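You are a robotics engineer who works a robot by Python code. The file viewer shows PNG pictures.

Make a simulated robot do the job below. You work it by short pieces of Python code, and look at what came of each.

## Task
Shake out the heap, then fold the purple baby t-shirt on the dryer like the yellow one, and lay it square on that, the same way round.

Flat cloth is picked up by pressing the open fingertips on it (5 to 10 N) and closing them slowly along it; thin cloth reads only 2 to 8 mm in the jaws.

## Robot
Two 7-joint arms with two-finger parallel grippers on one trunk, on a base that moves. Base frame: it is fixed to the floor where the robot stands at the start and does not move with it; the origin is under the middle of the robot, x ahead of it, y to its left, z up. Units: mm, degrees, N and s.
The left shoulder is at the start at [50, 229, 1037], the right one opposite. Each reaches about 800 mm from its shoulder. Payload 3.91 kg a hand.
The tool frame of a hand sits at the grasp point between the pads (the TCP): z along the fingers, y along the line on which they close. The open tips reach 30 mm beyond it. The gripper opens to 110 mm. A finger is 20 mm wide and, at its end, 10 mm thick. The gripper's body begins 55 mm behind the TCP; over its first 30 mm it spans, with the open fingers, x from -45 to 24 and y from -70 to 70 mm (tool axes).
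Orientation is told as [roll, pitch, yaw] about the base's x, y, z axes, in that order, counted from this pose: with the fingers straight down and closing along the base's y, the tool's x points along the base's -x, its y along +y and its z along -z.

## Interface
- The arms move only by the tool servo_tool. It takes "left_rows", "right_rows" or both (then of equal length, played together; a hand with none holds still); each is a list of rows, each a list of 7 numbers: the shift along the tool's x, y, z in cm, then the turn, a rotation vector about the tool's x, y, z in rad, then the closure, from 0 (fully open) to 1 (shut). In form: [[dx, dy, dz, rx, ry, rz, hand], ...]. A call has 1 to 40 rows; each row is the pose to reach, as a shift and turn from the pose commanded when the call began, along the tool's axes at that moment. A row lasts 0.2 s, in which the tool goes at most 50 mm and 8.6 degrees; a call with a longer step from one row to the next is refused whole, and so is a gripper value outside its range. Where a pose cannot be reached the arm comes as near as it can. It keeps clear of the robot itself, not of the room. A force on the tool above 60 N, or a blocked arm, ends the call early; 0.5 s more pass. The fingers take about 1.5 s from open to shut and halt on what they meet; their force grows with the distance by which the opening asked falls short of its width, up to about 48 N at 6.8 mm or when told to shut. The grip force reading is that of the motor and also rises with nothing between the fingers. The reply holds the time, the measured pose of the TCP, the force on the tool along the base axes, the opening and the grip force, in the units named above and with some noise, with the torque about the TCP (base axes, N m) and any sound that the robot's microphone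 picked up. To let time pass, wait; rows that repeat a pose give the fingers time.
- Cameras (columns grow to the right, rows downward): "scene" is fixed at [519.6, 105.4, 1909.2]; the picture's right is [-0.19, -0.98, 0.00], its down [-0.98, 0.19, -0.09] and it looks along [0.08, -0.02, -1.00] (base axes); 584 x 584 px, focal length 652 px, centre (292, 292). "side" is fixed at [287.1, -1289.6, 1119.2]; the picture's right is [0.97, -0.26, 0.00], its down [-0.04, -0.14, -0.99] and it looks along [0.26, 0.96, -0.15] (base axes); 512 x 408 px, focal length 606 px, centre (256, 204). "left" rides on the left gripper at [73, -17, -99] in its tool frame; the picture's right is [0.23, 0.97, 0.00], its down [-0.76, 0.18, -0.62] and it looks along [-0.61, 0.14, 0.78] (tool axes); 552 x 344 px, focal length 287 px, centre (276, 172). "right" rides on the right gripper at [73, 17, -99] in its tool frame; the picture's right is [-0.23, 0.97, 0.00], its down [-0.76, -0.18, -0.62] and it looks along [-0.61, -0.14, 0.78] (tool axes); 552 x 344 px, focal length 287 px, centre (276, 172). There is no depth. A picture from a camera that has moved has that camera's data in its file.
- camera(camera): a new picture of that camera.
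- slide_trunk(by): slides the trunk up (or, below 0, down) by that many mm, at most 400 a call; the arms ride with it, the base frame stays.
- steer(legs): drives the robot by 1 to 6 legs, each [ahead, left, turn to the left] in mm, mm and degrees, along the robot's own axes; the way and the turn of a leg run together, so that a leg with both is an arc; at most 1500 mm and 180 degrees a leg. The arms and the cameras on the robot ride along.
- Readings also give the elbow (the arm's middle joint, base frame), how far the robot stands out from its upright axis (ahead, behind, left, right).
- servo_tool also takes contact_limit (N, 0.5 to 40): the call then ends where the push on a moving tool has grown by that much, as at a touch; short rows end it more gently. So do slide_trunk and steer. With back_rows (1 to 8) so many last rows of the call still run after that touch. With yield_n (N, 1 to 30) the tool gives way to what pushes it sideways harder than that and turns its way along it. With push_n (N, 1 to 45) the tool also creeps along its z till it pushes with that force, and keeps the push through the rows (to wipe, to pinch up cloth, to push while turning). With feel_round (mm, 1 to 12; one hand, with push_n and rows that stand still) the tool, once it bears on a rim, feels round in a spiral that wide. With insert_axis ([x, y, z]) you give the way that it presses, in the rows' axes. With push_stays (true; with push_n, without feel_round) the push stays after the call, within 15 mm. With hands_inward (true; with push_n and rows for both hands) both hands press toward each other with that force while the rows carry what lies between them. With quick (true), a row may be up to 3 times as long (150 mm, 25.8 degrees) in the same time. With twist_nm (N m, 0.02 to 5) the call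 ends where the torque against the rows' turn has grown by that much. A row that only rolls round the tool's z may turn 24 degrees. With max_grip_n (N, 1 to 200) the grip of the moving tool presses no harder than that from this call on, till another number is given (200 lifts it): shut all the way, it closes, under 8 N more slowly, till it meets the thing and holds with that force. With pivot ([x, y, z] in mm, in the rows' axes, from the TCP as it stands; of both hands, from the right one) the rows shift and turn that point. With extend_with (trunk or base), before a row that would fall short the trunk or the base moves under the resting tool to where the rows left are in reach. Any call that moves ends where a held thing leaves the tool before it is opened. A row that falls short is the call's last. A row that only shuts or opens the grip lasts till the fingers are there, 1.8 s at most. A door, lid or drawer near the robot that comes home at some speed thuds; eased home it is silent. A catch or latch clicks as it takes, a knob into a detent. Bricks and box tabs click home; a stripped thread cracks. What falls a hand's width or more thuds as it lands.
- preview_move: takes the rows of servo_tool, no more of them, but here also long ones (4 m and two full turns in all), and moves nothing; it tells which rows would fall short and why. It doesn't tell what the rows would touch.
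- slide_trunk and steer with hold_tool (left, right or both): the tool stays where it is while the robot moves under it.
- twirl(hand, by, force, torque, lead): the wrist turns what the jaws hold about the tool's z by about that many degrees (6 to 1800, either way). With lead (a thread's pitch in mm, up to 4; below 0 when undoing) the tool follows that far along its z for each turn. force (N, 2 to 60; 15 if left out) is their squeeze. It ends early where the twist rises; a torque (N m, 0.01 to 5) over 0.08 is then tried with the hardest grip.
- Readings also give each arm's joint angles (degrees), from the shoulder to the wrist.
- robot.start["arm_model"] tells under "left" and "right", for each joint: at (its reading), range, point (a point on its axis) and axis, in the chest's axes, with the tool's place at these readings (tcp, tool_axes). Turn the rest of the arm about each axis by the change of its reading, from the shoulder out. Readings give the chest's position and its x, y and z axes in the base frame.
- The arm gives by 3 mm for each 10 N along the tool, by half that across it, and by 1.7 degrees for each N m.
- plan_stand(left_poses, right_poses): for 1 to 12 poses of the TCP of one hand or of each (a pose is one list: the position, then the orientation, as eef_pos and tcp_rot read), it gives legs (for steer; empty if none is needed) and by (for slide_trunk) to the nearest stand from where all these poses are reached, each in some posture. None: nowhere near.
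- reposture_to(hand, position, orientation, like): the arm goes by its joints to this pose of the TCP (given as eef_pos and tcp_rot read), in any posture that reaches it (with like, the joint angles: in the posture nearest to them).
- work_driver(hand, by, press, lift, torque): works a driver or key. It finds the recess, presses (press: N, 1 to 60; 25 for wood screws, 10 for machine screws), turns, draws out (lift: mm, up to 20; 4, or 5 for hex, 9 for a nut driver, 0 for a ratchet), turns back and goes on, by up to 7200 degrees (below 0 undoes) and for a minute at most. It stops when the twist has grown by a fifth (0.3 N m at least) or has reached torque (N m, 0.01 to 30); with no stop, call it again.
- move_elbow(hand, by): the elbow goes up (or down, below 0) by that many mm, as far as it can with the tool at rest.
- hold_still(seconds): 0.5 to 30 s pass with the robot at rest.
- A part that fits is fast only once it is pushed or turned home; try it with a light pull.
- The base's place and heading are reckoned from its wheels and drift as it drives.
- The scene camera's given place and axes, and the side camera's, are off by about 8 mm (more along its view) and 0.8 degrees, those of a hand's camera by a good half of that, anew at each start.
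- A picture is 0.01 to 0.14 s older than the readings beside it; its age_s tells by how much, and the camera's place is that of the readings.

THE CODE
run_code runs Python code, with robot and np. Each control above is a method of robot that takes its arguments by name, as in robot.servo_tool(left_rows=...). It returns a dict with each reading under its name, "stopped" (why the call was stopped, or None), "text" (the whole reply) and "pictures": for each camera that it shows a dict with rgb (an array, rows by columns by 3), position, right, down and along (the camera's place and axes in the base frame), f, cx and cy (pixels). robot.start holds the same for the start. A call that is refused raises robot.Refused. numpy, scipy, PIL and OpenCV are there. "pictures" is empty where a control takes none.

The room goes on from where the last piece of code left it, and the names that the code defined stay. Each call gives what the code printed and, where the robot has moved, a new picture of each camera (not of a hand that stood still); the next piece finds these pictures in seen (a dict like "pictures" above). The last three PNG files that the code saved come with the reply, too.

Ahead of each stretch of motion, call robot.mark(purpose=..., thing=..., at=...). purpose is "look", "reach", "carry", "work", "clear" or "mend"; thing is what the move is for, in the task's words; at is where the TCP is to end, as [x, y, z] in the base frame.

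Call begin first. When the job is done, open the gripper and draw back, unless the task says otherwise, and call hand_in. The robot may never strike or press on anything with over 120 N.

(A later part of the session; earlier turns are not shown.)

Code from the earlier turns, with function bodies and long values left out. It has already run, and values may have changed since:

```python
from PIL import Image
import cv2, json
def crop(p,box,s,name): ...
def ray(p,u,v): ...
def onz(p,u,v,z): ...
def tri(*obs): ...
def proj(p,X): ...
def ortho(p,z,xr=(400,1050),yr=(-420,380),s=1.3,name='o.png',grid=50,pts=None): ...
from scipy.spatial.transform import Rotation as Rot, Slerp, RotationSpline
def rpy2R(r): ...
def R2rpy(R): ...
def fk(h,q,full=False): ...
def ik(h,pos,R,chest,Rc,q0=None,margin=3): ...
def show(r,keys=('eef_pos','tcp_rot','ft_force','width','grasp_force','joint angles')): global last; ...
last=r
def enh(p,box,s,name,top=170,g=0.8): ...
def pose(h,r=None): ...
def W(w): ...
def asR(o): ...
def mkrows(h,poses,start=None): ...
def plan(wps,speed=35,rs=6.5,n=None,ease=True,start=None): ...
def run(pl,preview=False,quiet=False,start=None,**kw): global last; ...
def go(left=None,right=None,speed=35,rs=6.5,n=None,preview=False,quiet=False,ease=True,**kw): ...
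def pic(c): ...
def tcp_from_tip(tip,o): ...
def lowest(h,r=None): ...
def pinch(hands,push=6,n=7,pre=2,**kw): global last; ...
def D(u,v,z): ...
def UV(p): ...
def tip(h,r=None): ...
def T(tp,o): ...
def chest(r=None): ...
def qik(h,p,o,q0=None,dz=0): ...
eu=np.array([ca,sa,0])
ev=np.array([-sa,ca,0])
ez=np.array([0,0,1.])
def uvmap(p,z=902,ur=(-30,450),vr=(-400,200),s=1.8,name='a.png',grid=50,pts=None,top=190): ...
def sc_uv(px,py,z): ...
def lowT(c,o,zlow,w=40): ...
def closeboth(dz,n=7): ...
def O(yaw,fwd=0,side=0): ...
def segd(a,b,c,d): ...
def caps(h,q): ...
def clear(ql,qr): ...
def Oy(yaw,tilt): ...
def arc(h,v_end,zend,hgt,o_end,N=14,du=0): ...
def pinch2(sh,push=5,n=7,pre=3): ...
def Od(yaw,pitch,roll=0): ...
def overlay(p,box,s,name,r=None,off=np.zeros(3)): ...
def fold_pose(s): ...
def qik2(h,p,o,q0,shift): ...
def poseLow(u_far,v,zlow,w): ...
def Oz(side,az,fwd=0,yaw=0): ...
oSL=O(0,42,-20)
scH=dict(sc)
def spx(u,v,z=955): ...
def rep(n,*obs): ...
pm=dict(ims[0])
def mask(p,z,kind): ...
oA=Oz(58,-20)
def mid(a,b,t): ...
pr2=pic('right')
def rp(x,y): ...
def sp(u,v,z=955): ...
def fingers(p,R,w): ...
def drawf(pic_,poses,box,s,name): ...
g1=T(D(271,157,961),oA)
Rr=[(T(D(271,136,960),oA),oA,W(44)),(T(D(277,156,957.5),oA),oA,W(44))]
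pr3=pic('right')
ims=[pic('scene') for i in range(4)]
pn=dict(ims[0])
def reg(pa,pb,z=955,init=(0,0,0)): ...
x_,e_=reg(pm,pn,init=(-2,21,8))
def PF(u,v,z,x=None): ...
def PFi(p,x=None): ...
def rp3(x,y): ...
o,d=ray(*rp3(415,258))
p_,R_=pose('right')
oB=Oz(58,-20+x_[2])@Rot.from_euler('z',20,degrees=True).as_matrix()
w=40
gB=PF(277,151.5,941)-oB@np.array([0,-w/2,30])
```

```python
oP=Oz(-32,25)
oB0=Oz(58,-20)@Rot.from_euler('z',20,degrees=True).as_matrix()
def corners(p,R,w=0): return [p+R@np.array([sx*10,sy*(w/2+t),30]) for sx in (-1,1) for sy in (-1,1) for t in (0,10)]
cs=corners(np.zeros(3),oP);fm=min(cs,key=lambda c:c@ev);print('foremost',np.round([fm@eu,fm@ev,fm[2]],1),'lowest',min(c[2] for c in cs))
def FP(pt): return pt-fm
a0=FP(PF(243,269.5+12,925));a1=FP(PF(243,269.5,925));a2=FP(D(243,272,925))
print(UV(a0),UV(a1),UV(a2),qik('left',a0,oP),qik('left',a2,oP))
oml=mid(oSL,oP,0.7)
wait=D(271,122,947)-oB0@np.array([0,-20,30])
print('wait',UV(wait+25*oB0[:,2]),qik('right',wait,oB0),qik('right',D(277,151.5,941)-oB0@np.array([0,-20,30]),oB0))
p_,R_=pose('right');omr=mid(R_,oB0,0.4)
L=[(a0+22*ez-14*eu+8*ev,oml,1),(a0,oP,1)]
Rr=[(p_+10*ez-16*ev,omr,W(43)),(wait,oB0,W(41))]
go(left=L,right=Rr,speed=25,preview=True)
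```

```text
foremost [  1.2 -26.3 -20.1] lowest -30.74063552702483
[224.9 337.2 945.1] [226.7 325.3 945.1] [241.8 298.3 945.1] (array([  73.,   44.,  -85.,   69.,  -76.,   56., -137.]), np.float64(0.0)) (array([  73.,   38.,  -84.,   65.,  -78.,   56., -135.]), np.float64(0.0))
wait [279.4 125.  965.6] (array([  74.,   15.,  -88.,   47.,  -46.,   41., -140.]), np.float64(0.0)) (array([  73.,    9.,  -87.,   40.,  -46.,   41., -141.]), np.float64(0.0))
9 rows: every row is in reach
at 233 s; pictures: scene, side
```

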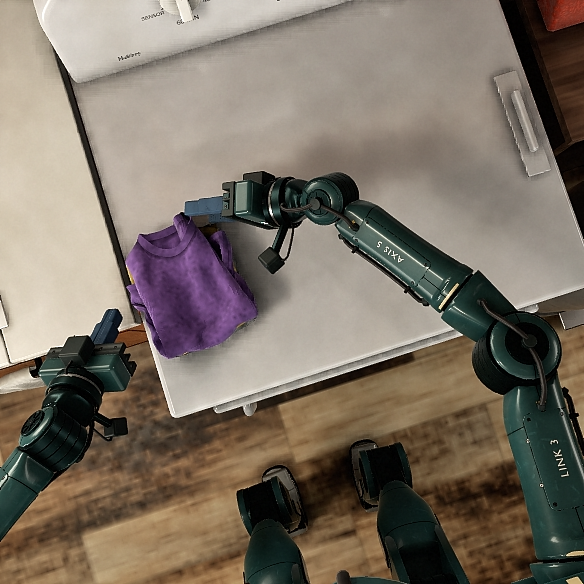

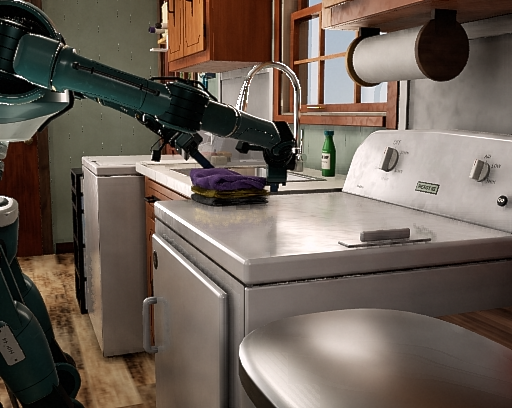

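```python
robot.mark(purpose='mend',thing='yellow baby t-shirt',at=[float(x) for x in a0])
r=go(left=L,right=Rr,speed=25)
print(UV(tip('left')),lowest('left'))
pl3=pic('left');enh(pl3,(50,0,450,260),2.8,'l.png',top=200)
uvmap(pic('scene'),ur=(60,340),vr=(50,350),s=3.2,z=930,grid=20)
```

```text
t 235.2 stopped None
  left eef_pos=[657.4, 360.2, 945.6] tcp_rot=[-32.1, 0.0, 31.7] ft_force=[-0.1, 0.1, -0.2] width=0.0 grasp_force=33.4 joint angles=[82.3, 44.2, -101.2, 69.5, -64.1, 49.0, -140.1]
  right eef_pos=[731.1, 135.8, 979.1] tcp_rot=[56.1, 16.9, -24.6] ft_force=[1.3, -0.5, 0.5] width=41.6 grasp_force=0.0 joint angles=[73.6, 15.2, -87.2, 47.3, -46.9, 41.0, -139.0]
   ["left joints allow a turn about the tool's z of: [30.0, -330.0]", "right joints allow a turn about the tool's z of: [340.0, -40.0]", 'stops so far: 1']
[229.6 325.  924.4] 915.9351537223913
at 235 s; pictures: scene, right, left, side, l.png, a.png
```

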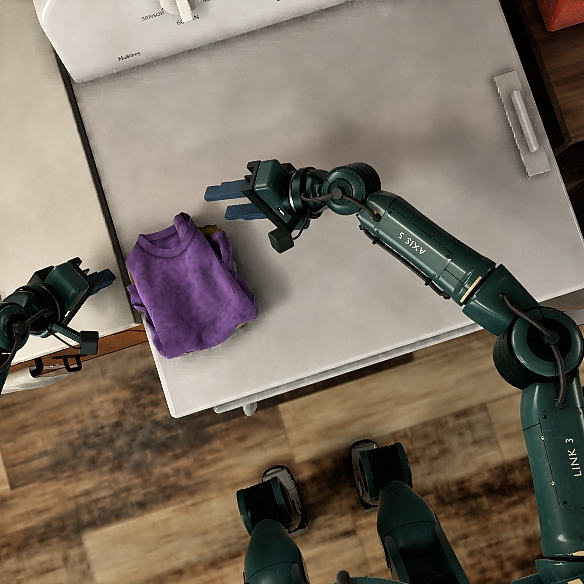

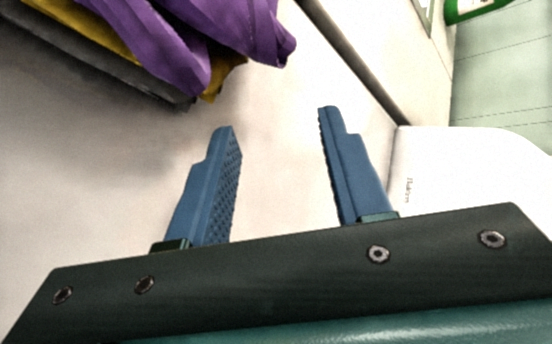

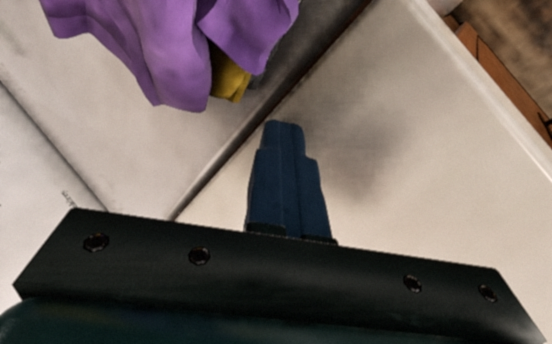

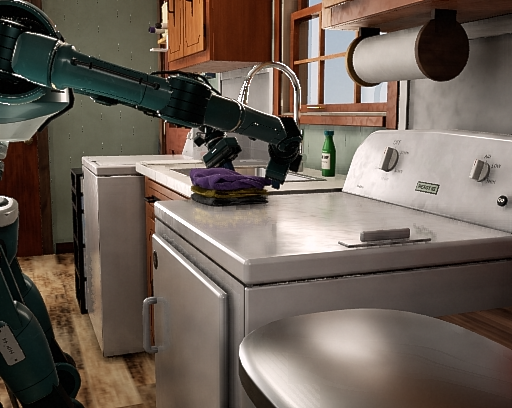

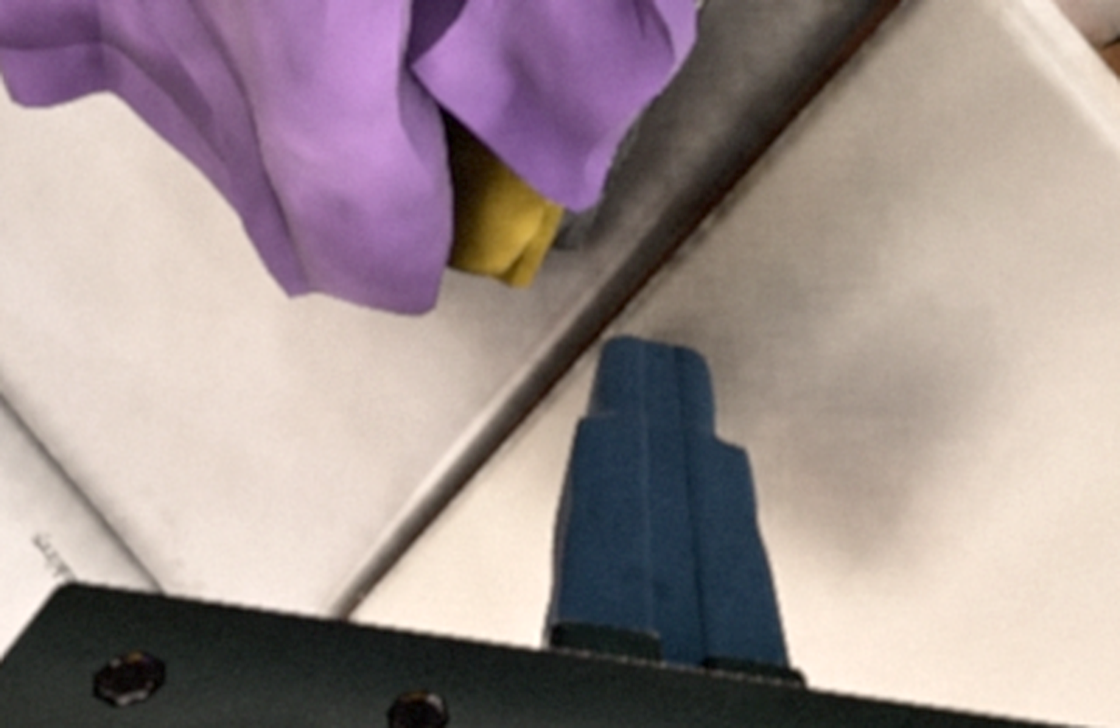

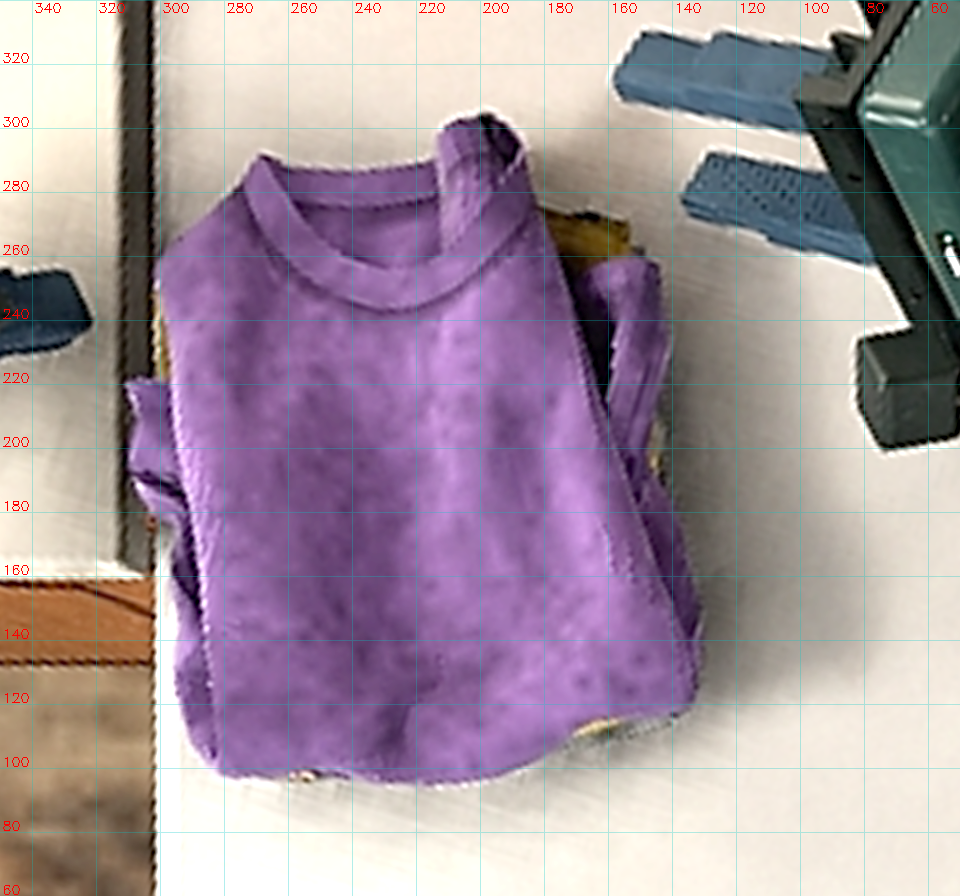

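```python
e1=FP(D(238,270,924))
robot.mark(purpose='mend',thing='yellow baby t-shirt',at=[float(x) for x in e1])
r=go(left=[(FP(D(224,293,924)),oP,1),(e1,oP,1)],speed=6)
ims=[pic('scene') for i in range(3)]
pn=dict(ims[0]);pn['rgb']=np.mean([q['rgb'].astype(float) for q in ims],0).astype('u1')
x_,e_=reg(pm,pn,init=(0,2,1));print(x_,e_)
uvmap(pn,ur=(60,340),vr=(50,350),s=3.2,z=955,grid=20)
pl4=pic('left');enh(pl4,(50,0,450,260),2.8,'l.png',top=200)
pr4=pic('right');enh(pr4,(100,0,500,260),2.8,'r.png',top=200)
```

```text
t 237.3 stopped None
  left eef_pos=[675.0, 321.3, 943.7] tcp_rot=[-32.0, 0.1, 31.7] ft_force=[-0.1, 0.4, -0.3] width=0.0 grasp_force=33.1 joint angles=[82.3, 38.2, -101.2, 66.6, -65.6, 48.2, -136.3]
  right eef_pos=[731.2, 135.8, 979.0] tcp_rot=[56.1, 16.9, -24.5] ft_force=[1.2, -0.6, 0.5] width=41.6 grasp_force=0.0 joint angles=[73.6, 15.1, -87.2, 47.3, -46.9, 41.0, -139.1]
   ["left joints allow a turn about the tool's z of: [30.0, -330.0]", 'stops so far: 1']
[-1.2  5.4  1.3] 0.0142
at 237 s; pictures: scene, left, side, a.png, l.png, r.png
```

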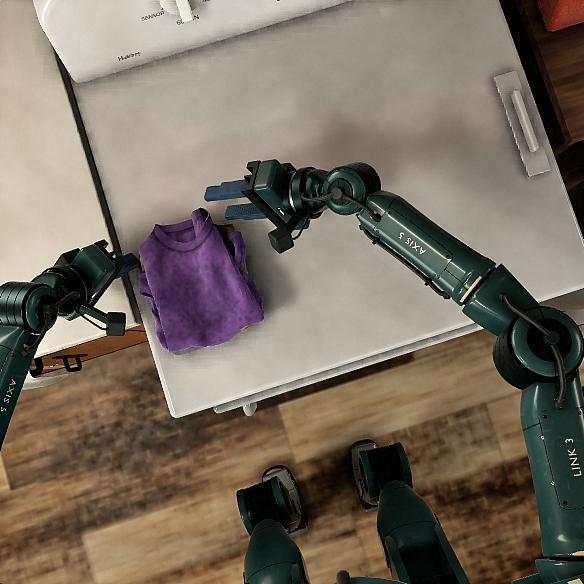

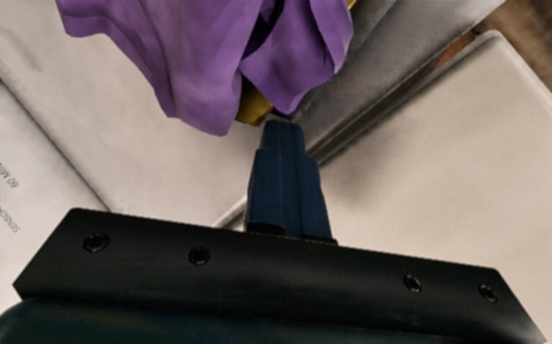

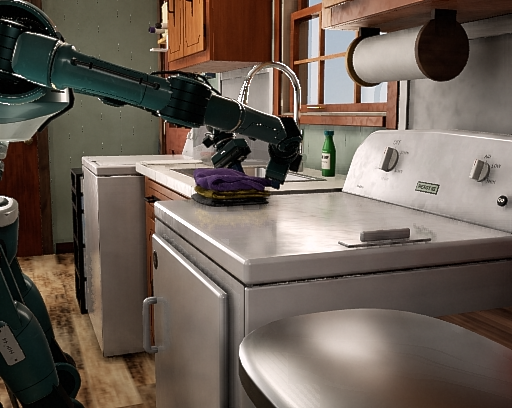

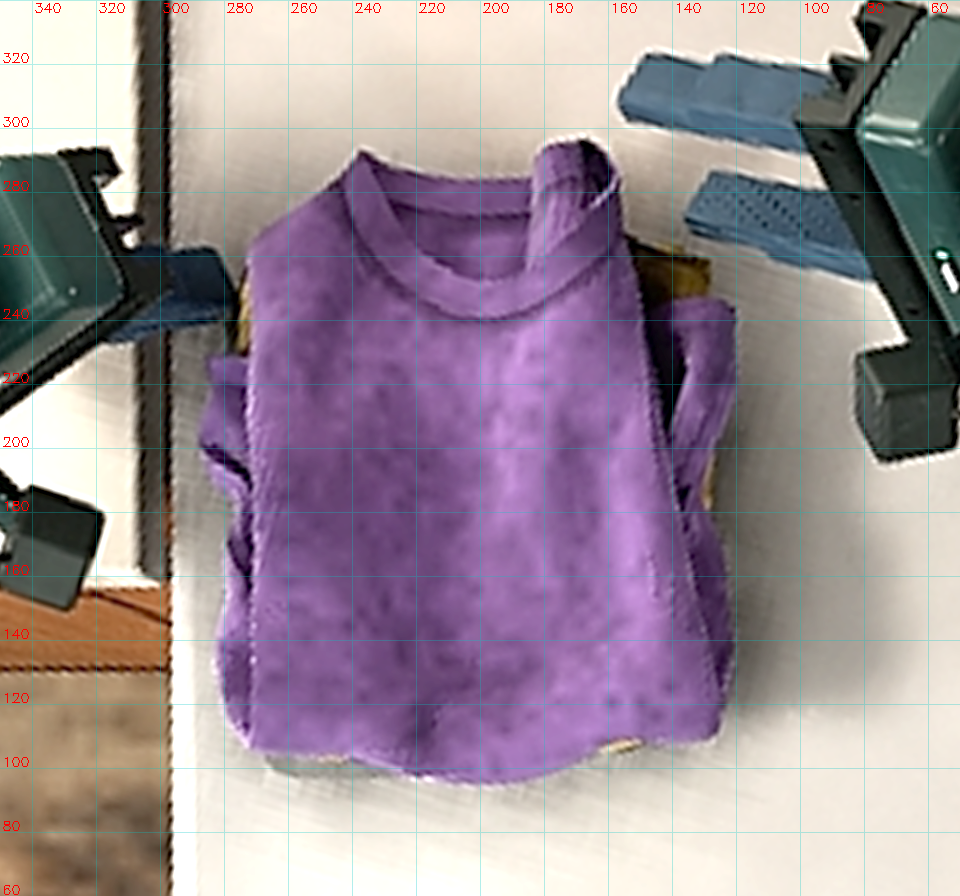

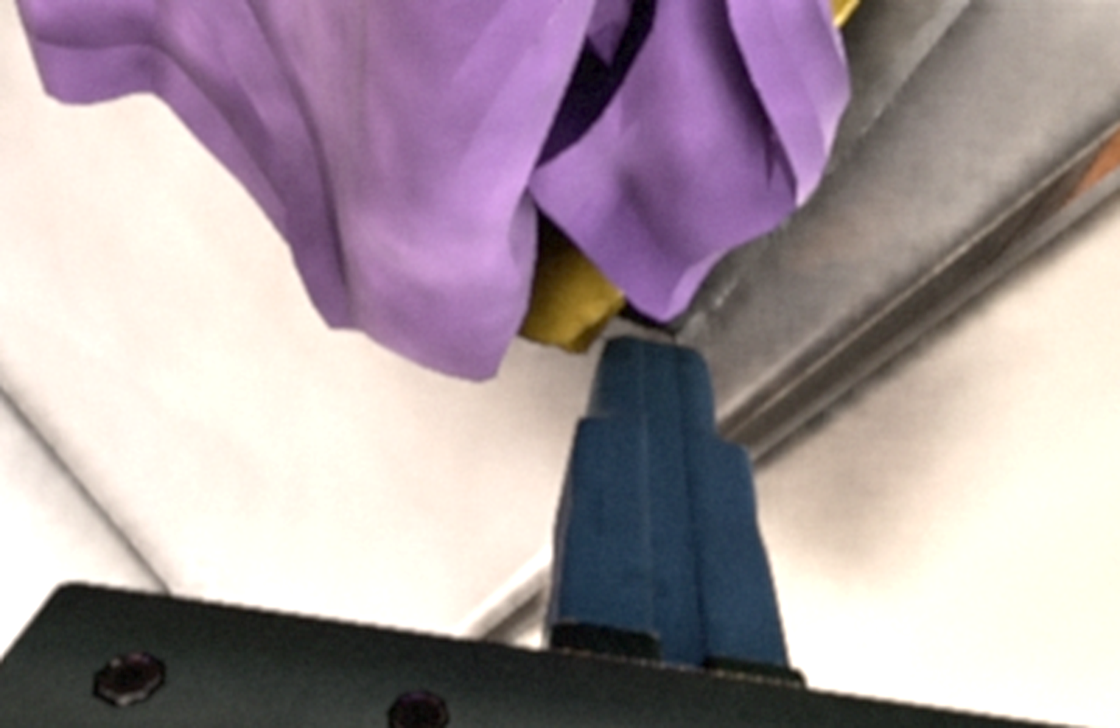

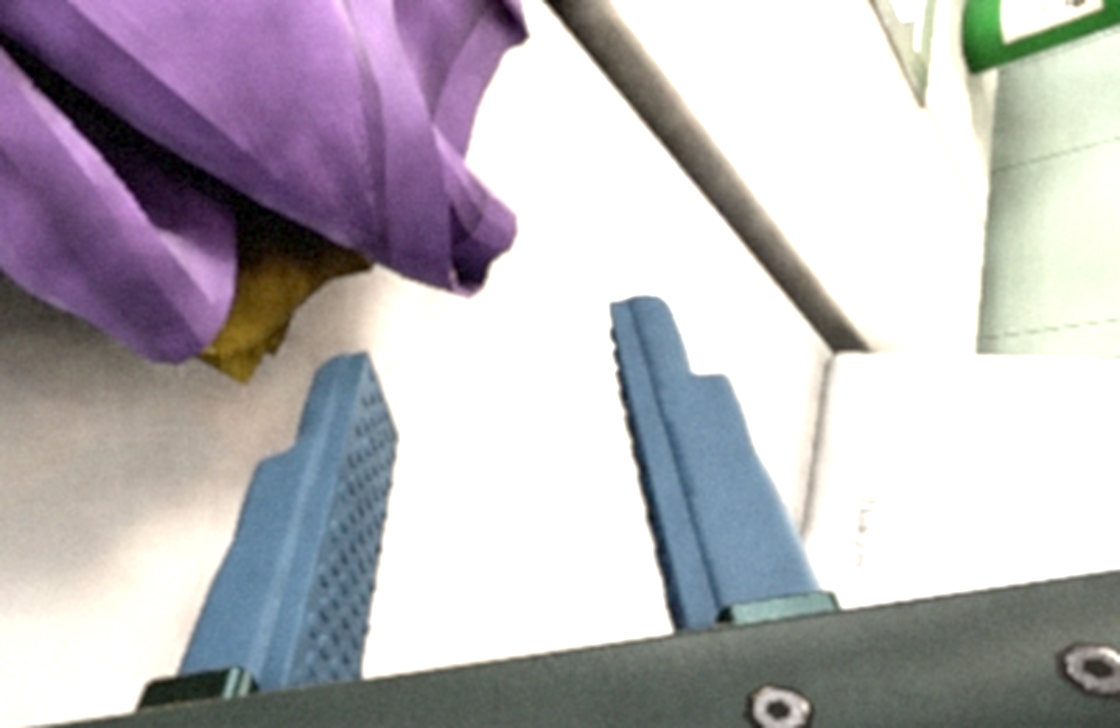

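```python
def LP(u,v,z,o=oB0,w=41): return D(u,v,z)-o@np.array([0,-w/2,30])
e2=FP(D(241,263.5,924))
robot.mark(purpose='mend',thing='purple baby t-shirt',at=[float(x) for x in LP(282,154,938.5)])
L=[(FP(D(240,265.5,924)),oP,1),(e2,oP,1),(e2,oP,1)]
Rr=[(LP(286,129,944),oB0,W(41)),(LP(288,143,937.5),oB0,W(41)),(LP(282,154,938.5),oB0,W(41))]
go(left=L,right=Rr,speed=8,preview=True)
r=go(left=L,right=Rr,speed=8)
ims=[pic('scene') for i in range(3)]
pn=dict(ims[0]);pn['rgb']=np.mean([q['rgb'].astype(float) for q in ims],0).astype('u1')
x_,e_=reg(pm,pn,init=(0,2,1));print(x_,e_)
uvmap(pn,ur=(60,340),vr=(50,350),s=3.2,z=955,grid=20)
pr5=pic('right');enh(pr5,(100,0,500,260),2.8,'r.png',top=200)
```

```text
7 rows: every row is in reach
t 239.1 stopped None
  left eef_pos=[678.2, 315.9, 944.3] tcp_rot=[-32.0, 0.1, 31.2] ft_force=[-0.3, 0.1, 0.0] width=0.0 grasp_force=33.7 joint angles=[84.0, 36.9, -103.8, 65.7, -63.0, 47.6, -137.2]
  right eef_pos=[739.4, 168.0, 970.4] tcp_rot=[56.6, 17.0, -24.4] ft_force=[1.2, -0.8, 0.0] width=41.6 grasp_force=0.1 joint angles=[72.8, 7.1, -85.4, 36.7, -46.4, 42.8, -142.2]
   ["left joints allow a turn about the tool's z of: [30.0, -330.0]", "right joints allow a turn about the tool's z of: [340.0, -30.0]", 'stops so far: 1']
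[-2.8  2.5 -0.3] 0.0117
at 239 s; pictures: scene, right, left, side, a.png, r.png
```

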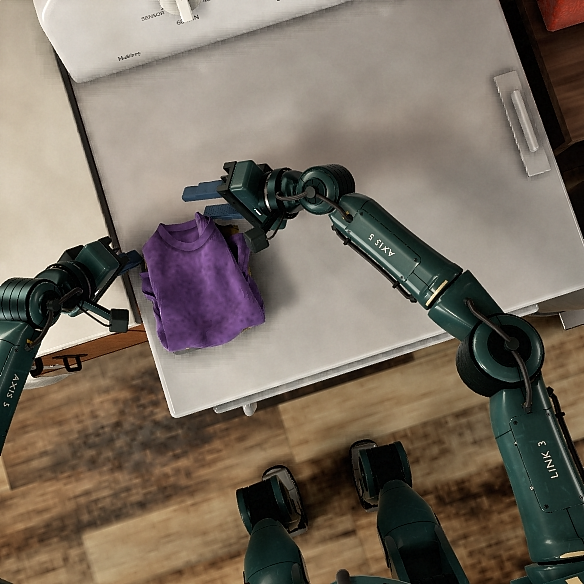

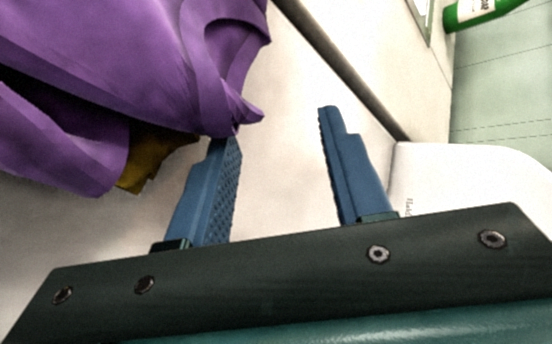

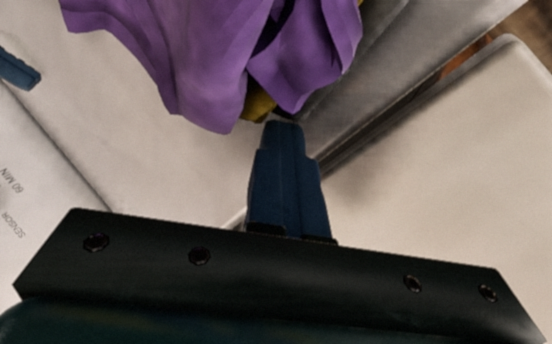

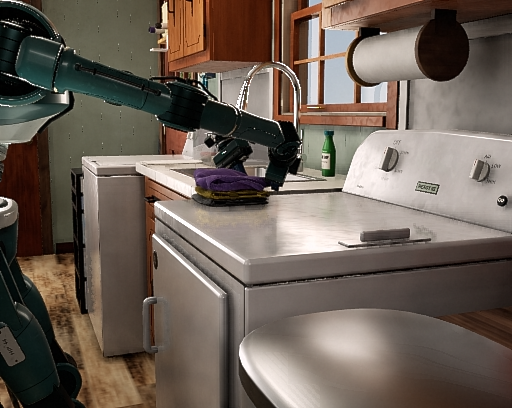

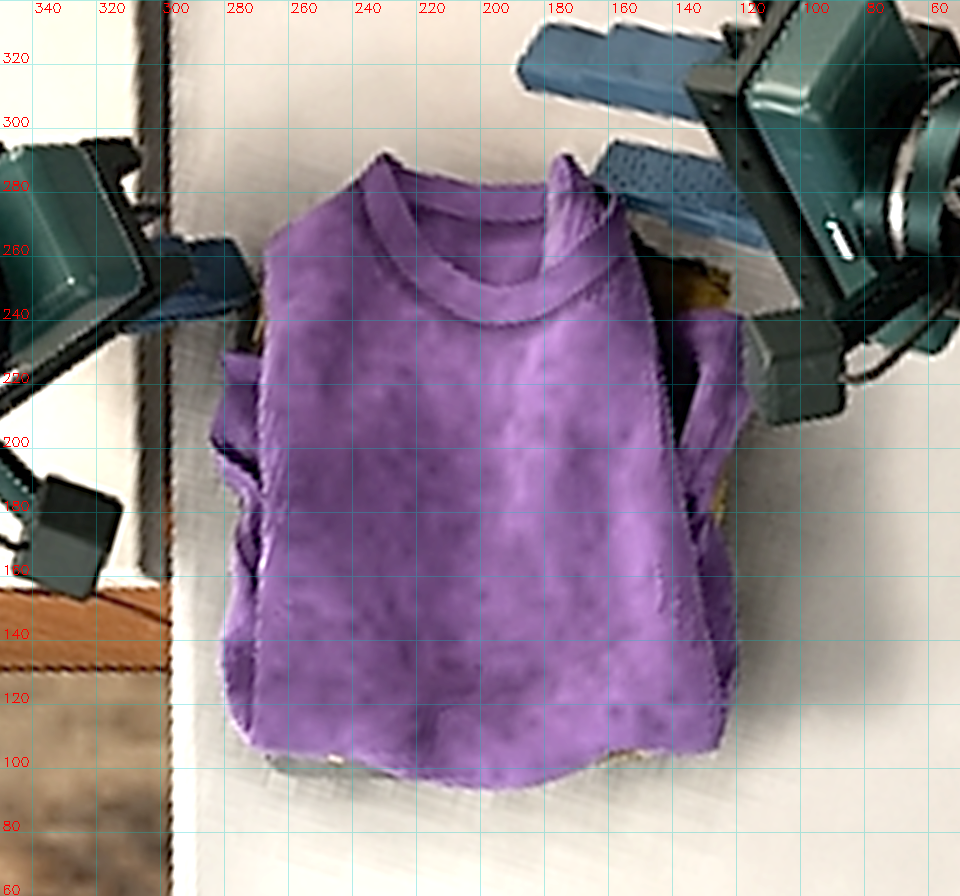

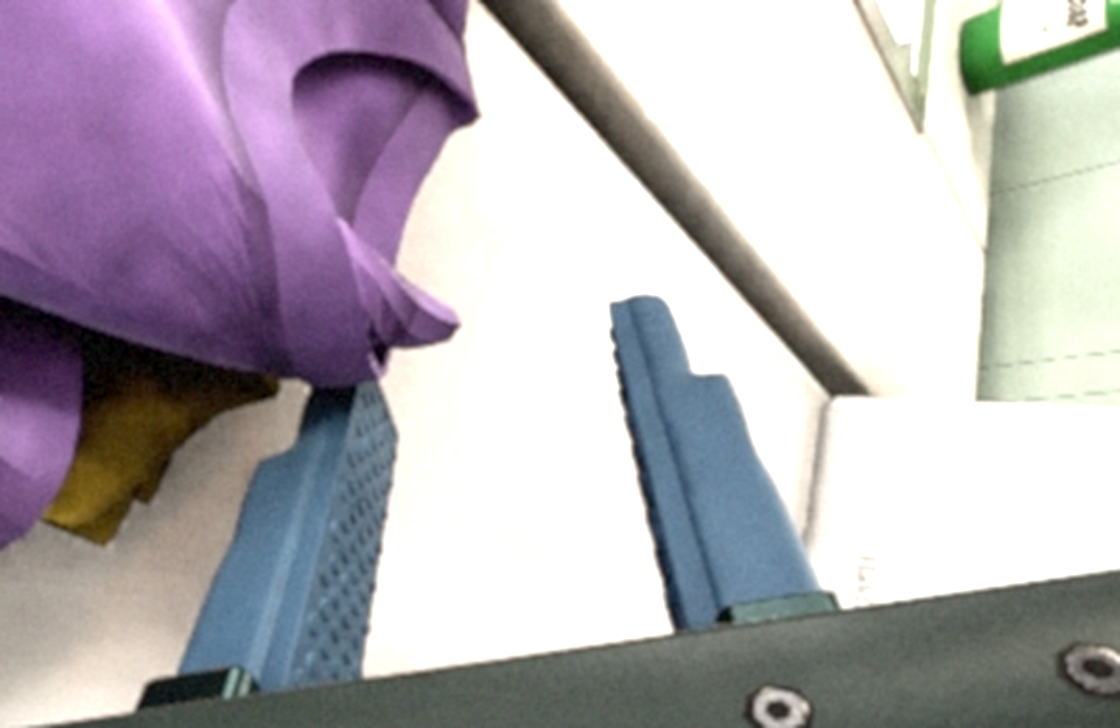

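```python
oC=Oz(28,-35)
wC=24
def UP(u,v,z,o=oC,w=wC): return D(u,v,z)-o@np.array([0,w/2,30])
gC=UP(266,155,948)
for nm,y_ in (('low pad',-wC/2),('low outer',-wC/2-10),('up pad',wC/2),('up outer',wC/2+10)):
    print(nm,[UV(gC+oC@np.array([sx*10,y_,30])) for sx in (1,-1)])
print(qik('right',gC,oC),qik('right',gC+28*ez,oC))
hov=gC+27*ez-3*ev
omr=mid(oB0,oC,0.3)
p_,R_=pose('right')
Rr=[(p_-14*ev+14*ez,omr,W(36)),(hov,oC,W(wC))]
go(right=Rr,speed=16,preview=True)
robot.mark(purpose='mend',thing='purple baby t-shirt',at=[float(x) for x in hov])
r=go(right=Rr,speed=16)
pn=pic('scene')
uvmap(pn,ur=(60,340),vr=(50,350),s=3.2,z=955,grid=20)
pr6=pic('right')
drawf(pr6,[(*pose('right'),last['right_width']),(gC,oC,wC)],(150,0,400,200),4,'r.png')
```

```text
low pad [array([245.7, 143.4, 936.7]), array([262. , 131.9, 936.7])]
low outer [array([240.6, 136.1, 932. ]), array([257. , 124.7, 932. ])]
up pad [array([257.8, 160.7, 948. ]), array([274.2, 149.3, 948. ])]
up outer [array([262.9, 168. , 952.7]), array([279.3, 156.5, 952.7])]
(array([  89.,    4., -110.,   50.,  -70.,   47., -106.]), np.float64(0.0)) (array([  93.,    5., -111.,   52.,  -67.,   48., -105.]), np.float64(0.0))
7 rows: every row is in reach
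t 240.9 stopped None
  left eef_pos=[678.1, 316.1, 944.3] tcp_rot=[-32.0, 0.1, 31.2] ft_force=[-0.1, 0.2, -0.2] width=0.0 grasp_force=33.5 joint angles=[84.0, 36.9, -103.8, 65.6, -63.0, 47.6, -137.3]
  right eef_pos=[708.3, 158.9, 995.7] tcp_rot=[28.1, -0.3, -28.7] ft_force=[0.6, -0.6, 0.3] width=23.6 grasp_force=0.1 joint angles=[94.5, 4.5, -115.4, 53.2, -63.5, 45.7, -105.5]
   ["right joints allow a turn about the tool's z of: [290.0, -70.0]", 'stops so far: 1']
at 241 s; pictures: scene, right, side, a.png, r.png
```

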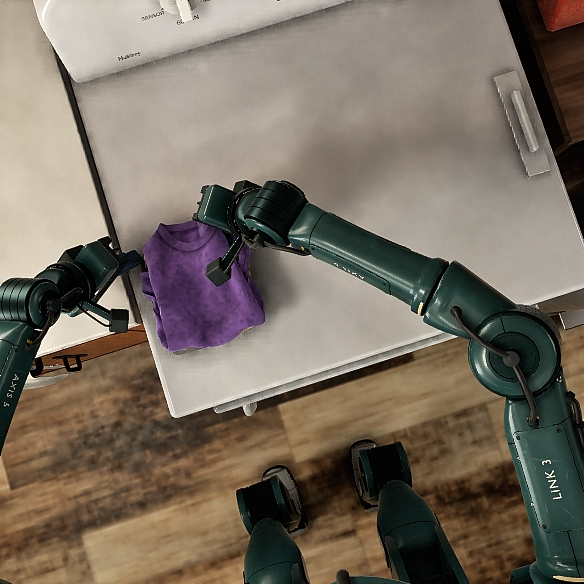

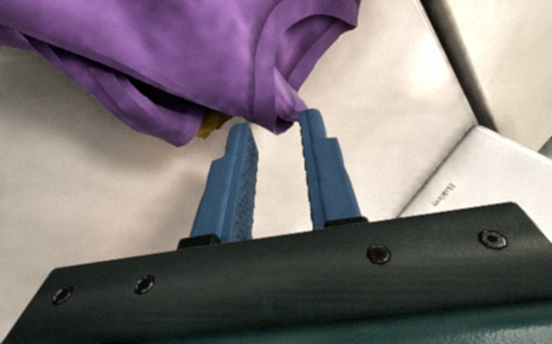

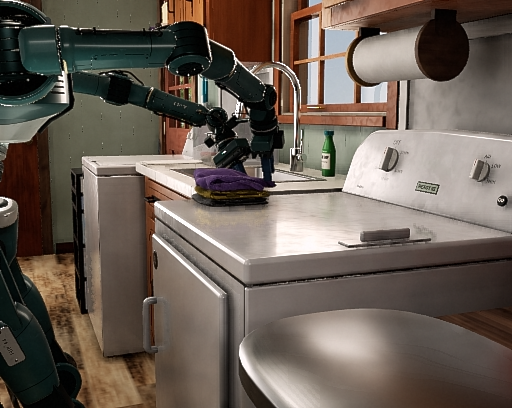

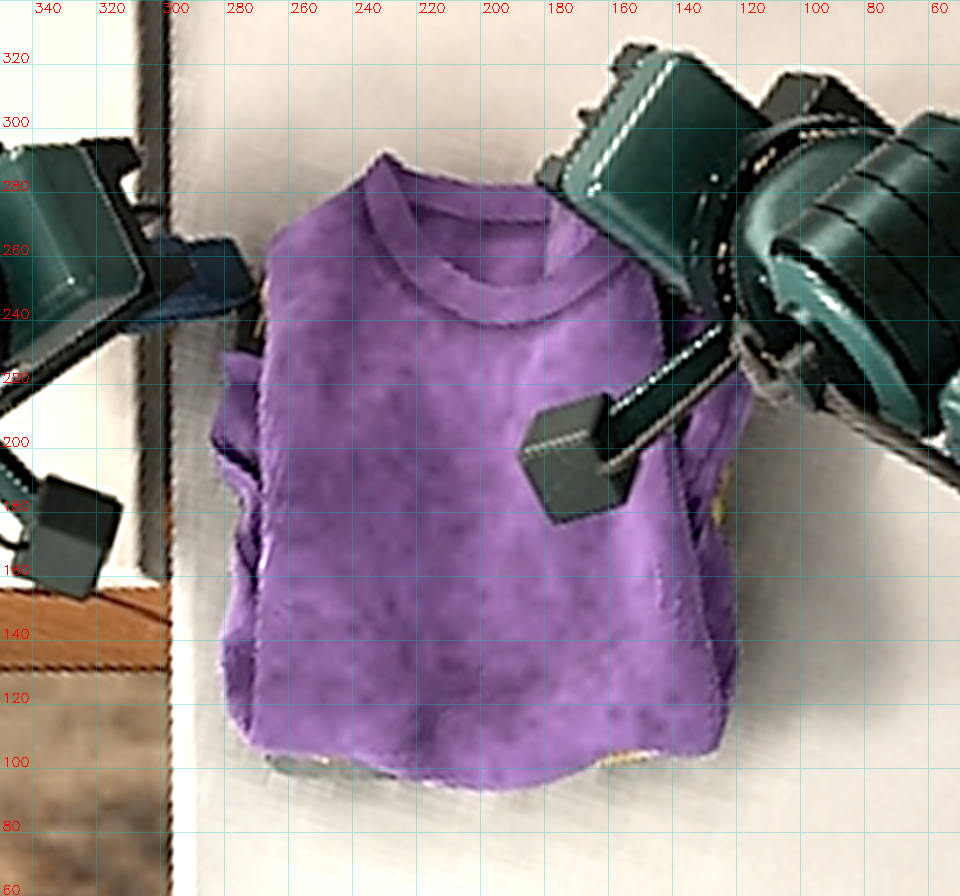

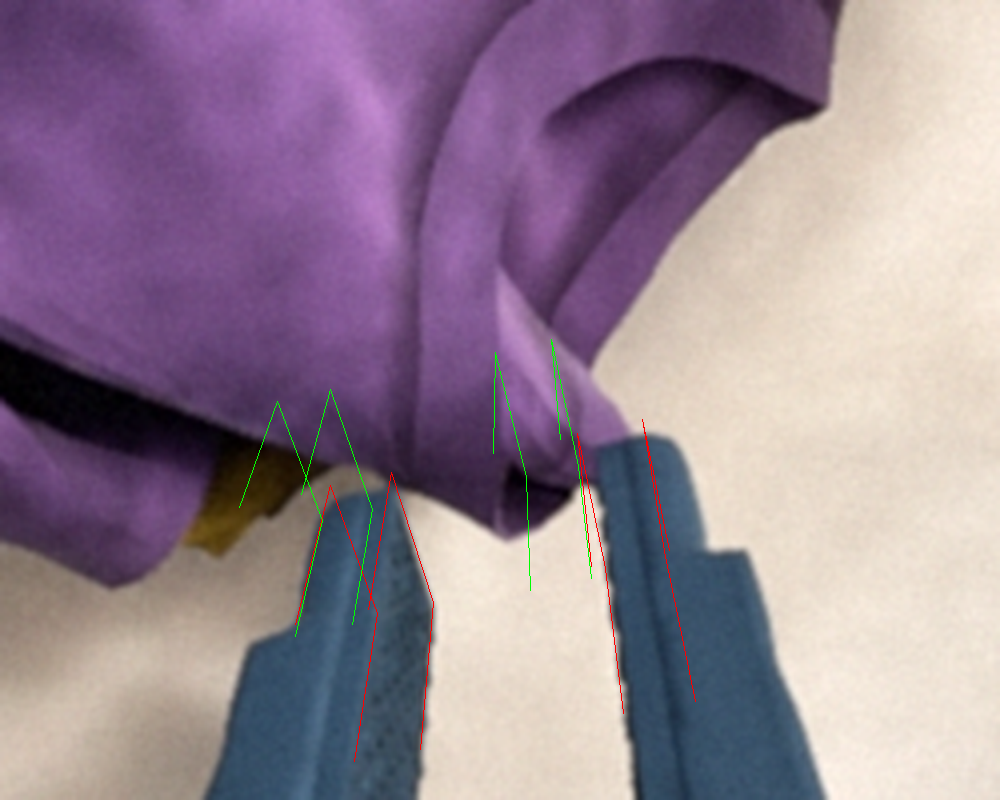

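```python
oC2=Oz(19,-28);wC=28
gC=UP(262.5,154.5,945.5,oC2,wC)
for nm,y_ in (('low pad',-wC/2),('low outer',-wC/2-10),('up pad',wC/2)):
    print(nm,[UV(gC+oC2@np.array([sx*10,y_,30])) for sx in (1,-1)])
print(qik('right',gC,oC2))
Rr=[(gC+16*ez,oC2,W(wC)),(gC,oC2,W(wC))]
pv=go(right=Rr,speed=9,preview=True)
if 'every row' in pv['text']:
    robot.mark(purpose='mend',thing='purple baby t-shirt',at=[float(x) for x in gC])
    r=go(right=Rr,speed=9)
    pr7=pic('right');enh(pr7,(150,0,400,200),4,'r.png',top=200)
    print(lowest('right'))
```

```text
low pad [array([241.2, 135.8, 936.4]), array([258.9, 126.4, 936.4])]
low outer [array([236.8, 127.5, 933.1]), array([254.5, 118.1, 933.1])]
up pad [array([253.7, 159.2, 945.5]), array([271.3, 149.8, 945.5])]
(array([  89.,   -5., -114.,   35.,  -61.,   59., -120.]), np.float64(0.0))
5 rows: every row is in reach
t 242.6 stopped None
  left eef_pos=[677.8, 315.8, 944.5] tcp_rot=[-32.0, 0.1, 31.2] ft_force=[-0.3, 0.1, 0.0] width=0.0 grasp_force=33.3 joint angles=[83.9, 36.8, -103.8, 65.6, -63.0, 47.6, -137.3]
  right eef_pos=[707.9, 162.3, 971.7] tcp_rot=[18.8, 0.2, -21.4] ft_force=[0.3, -0.9, 4.0] width=28.4 grasp_force=0.1 joint angles=[89.0, -5.0, -113.5, 33.9, -60.9, 60.0, -120.5]
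   ["right joints allow a turn about the tool's z of: [300.0, -50.0]", 'stops so far: 1']
936.1115338540312
at 243 s; pictures: scene, right, side, r.png
```

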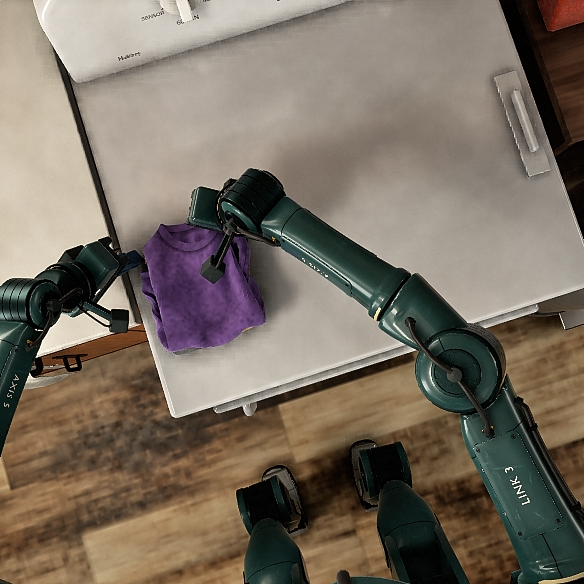

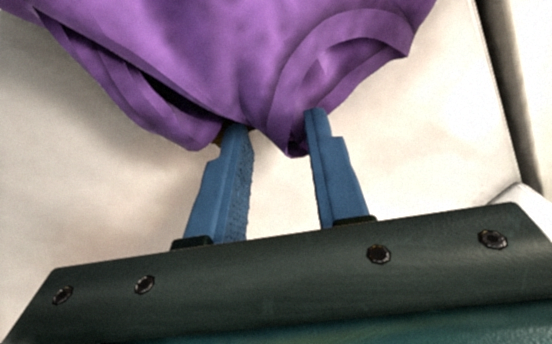

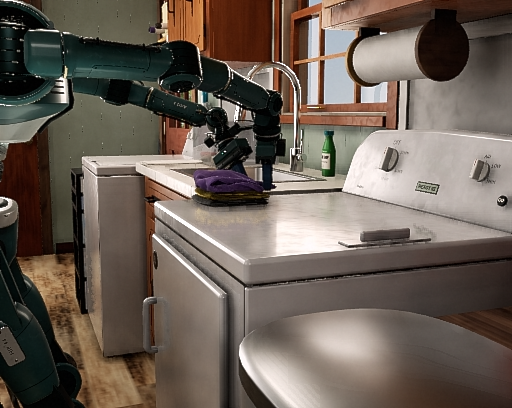

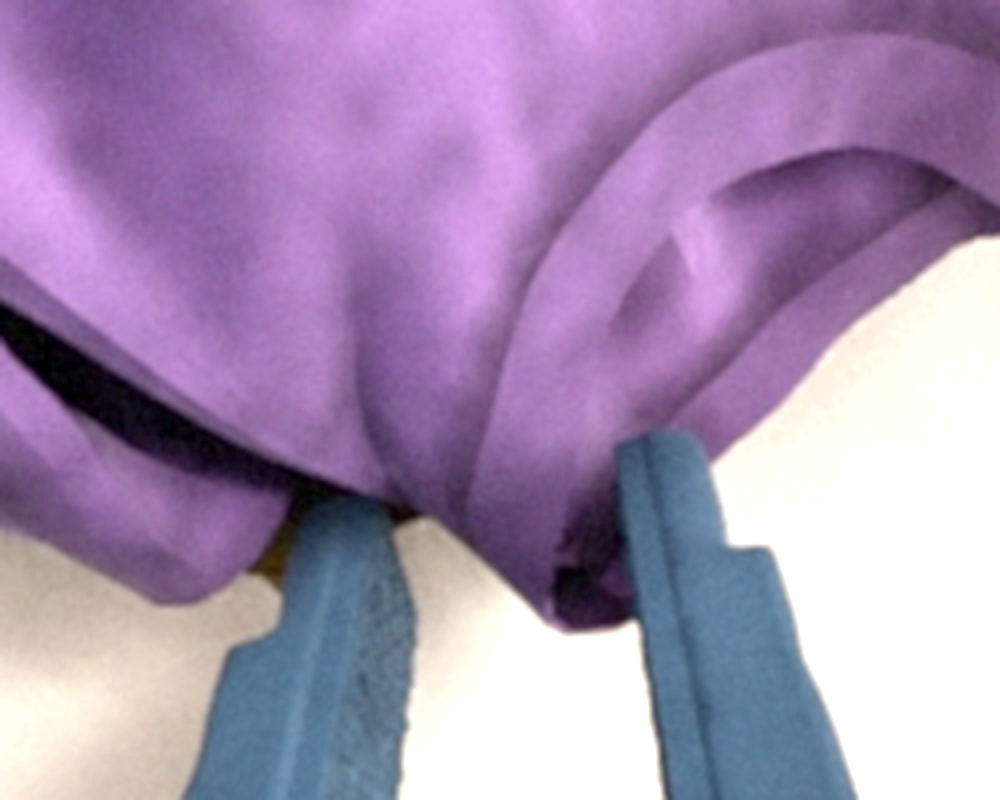

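```python
g2=gC+1.0*ez+12*oC2[:,1]
robot.mark(purpose='mend',thing='purple baby t-shirt',at=[float(x) for x in g2])
PL={'right':[(gC+min(1,(i+1)/2)*1.0*ez+12*min(1,(i+1)/7)*oC2[:,1],oC2,min(1.0,W(28)+(1-W(28))*(i+1)/7)) for i in range(8)]}
r=run(PL)
pr8=pic('right');enh(pr8,(150,0,400,200),4,'r.png',top=200)
uvmap(pic('scene'),ur=(60,340),vr=(50,350),s=3.2,z=955,grid=20)
```

```text
t 244.6 stopped None
  left eef_pos=[678.8, 316.0, 944.5] tcp_rot=[-32.0, 0.1, 31.2] ft_force=[0.1, 0.5, -0.1] width=0.0 grasp_force=33.6 joint angles=[84.0, 36.7, -103.8, 65.5, -62.9, 47.7, -137.3]
  right eef_pos=[711.0, 172.6, 972.0] tcp_rot=[18.9, -0.1, -21.3] ft_force=[0.3, -1.1, 1.5] width=3.4 grasp_force=42.6 joint angles=[88.0, -8.1, -113.0, 28.9, -60.7, 61.1, -122.1]
   ["right joints allow a turn about the tool's z of: [300.0, -50.0]", 'stops so far: 1']
at 245 s; pictures: scene, right, side, r.png, a.png
```

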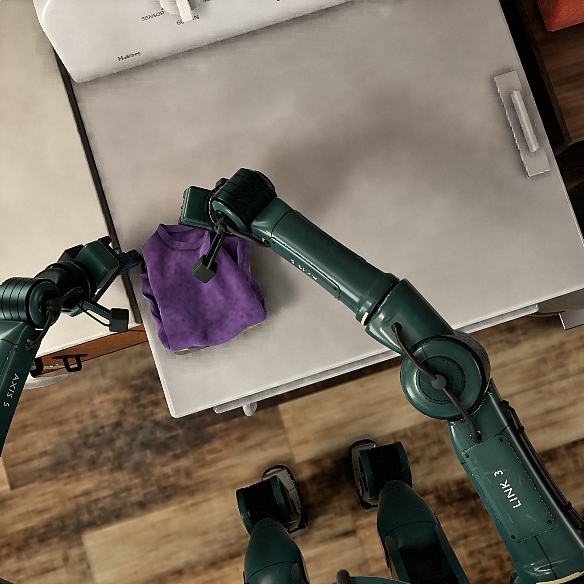

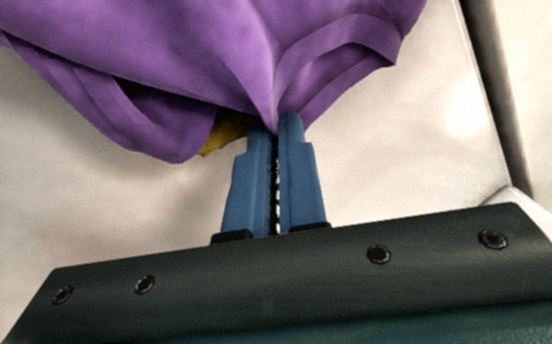

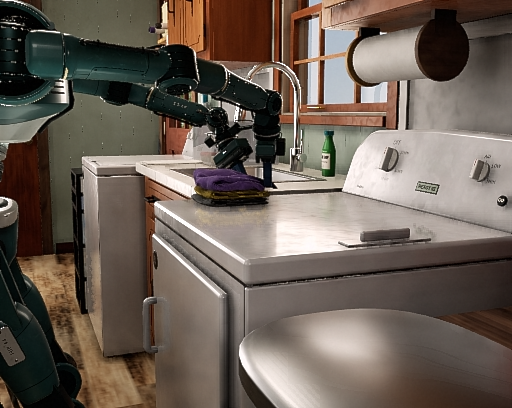

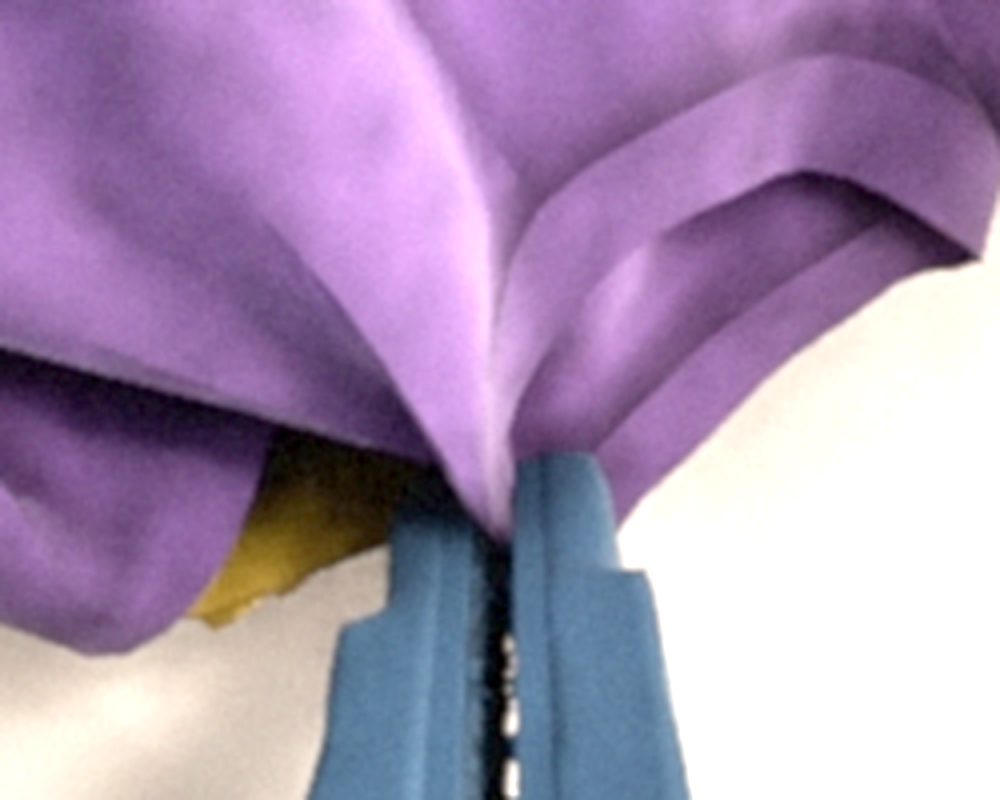

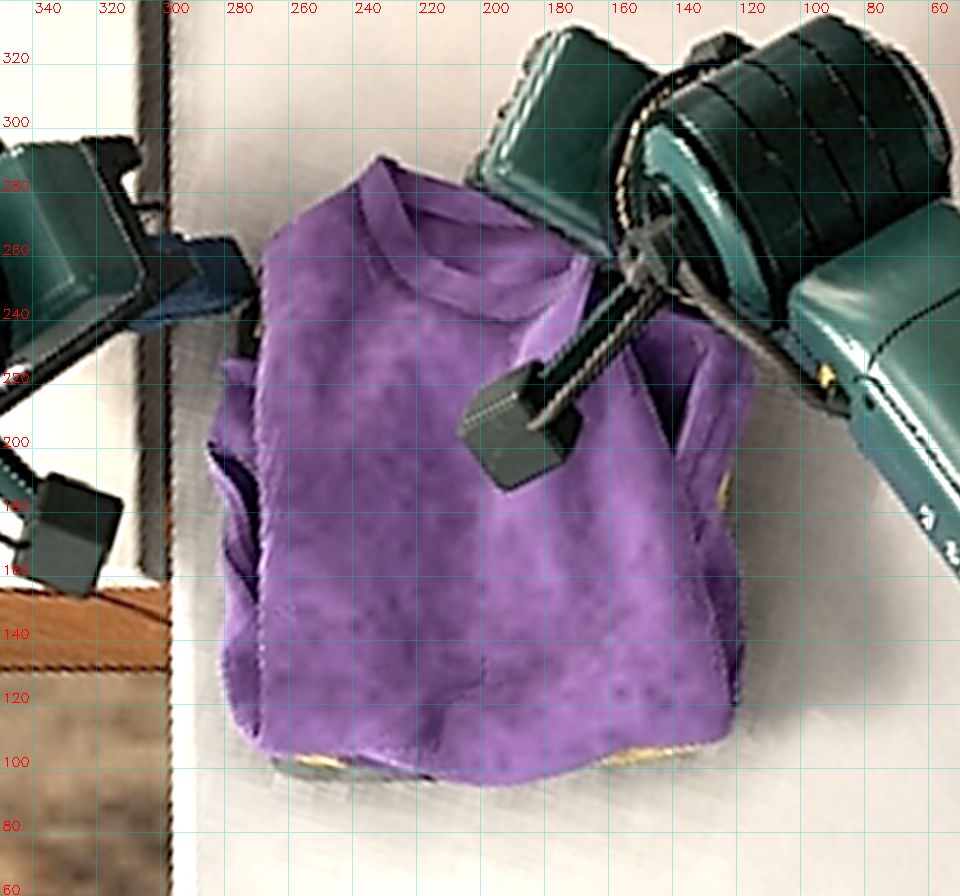

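```python
print(UV(tip('right')))
oD=Oz(32,-18)
t1=T(D(257,133,979),oD)
robot.mark(purpose='mend',thing='purple baby t-shirt',at=[float(x) for x in t1])
om=mid(oC2,oD,0.5)
r=go(right=[(T(D(259,145,964),om),om,1),(t1,oD,1)],speed=8)
pr9=pic('right');enh(pr9,(100,0,500,260),2.8,'r.png',top=200)
pl9=pic('left');enh(pl9,(0,0,400,260),2.8,'l.png',top=200)
uvmap(pic('scene'),ur=(60,340),vr=(50,350),s=3.2,z=955,grid=20)
```

```text
[259.8 151.7 948.3]
t 246.6 stopped None
  left eef_pos=[678.8, 315.8, 944.2] tcp_rot=[-32.0, 0.1, 31.2] ft_force=[0.0, 0.2, 0.0] width=0.0 grasp_force=33.3 joint angles=[83.9, 36.7, -103.8, 65.4, -62.9, 47.7, -137.3]
  right eef_pos=[710.9, 148.3, 1000.4] tcp_rot=[32.1, 0.0, -11.9] ft_force=[0.7, -0.1, 0.4] width=3.2 grasp_force=42.6 joint angles=[89.2, 7.1, -105.3, 46.9, -57.8, 53.0, -133.8]
   ["right joints allow a turn about the tool's z of: [320.0, -40.0]", 'stops so far: 1']
at 247 s; pictures: scene, right, side, r.png, l.png, a.png
```

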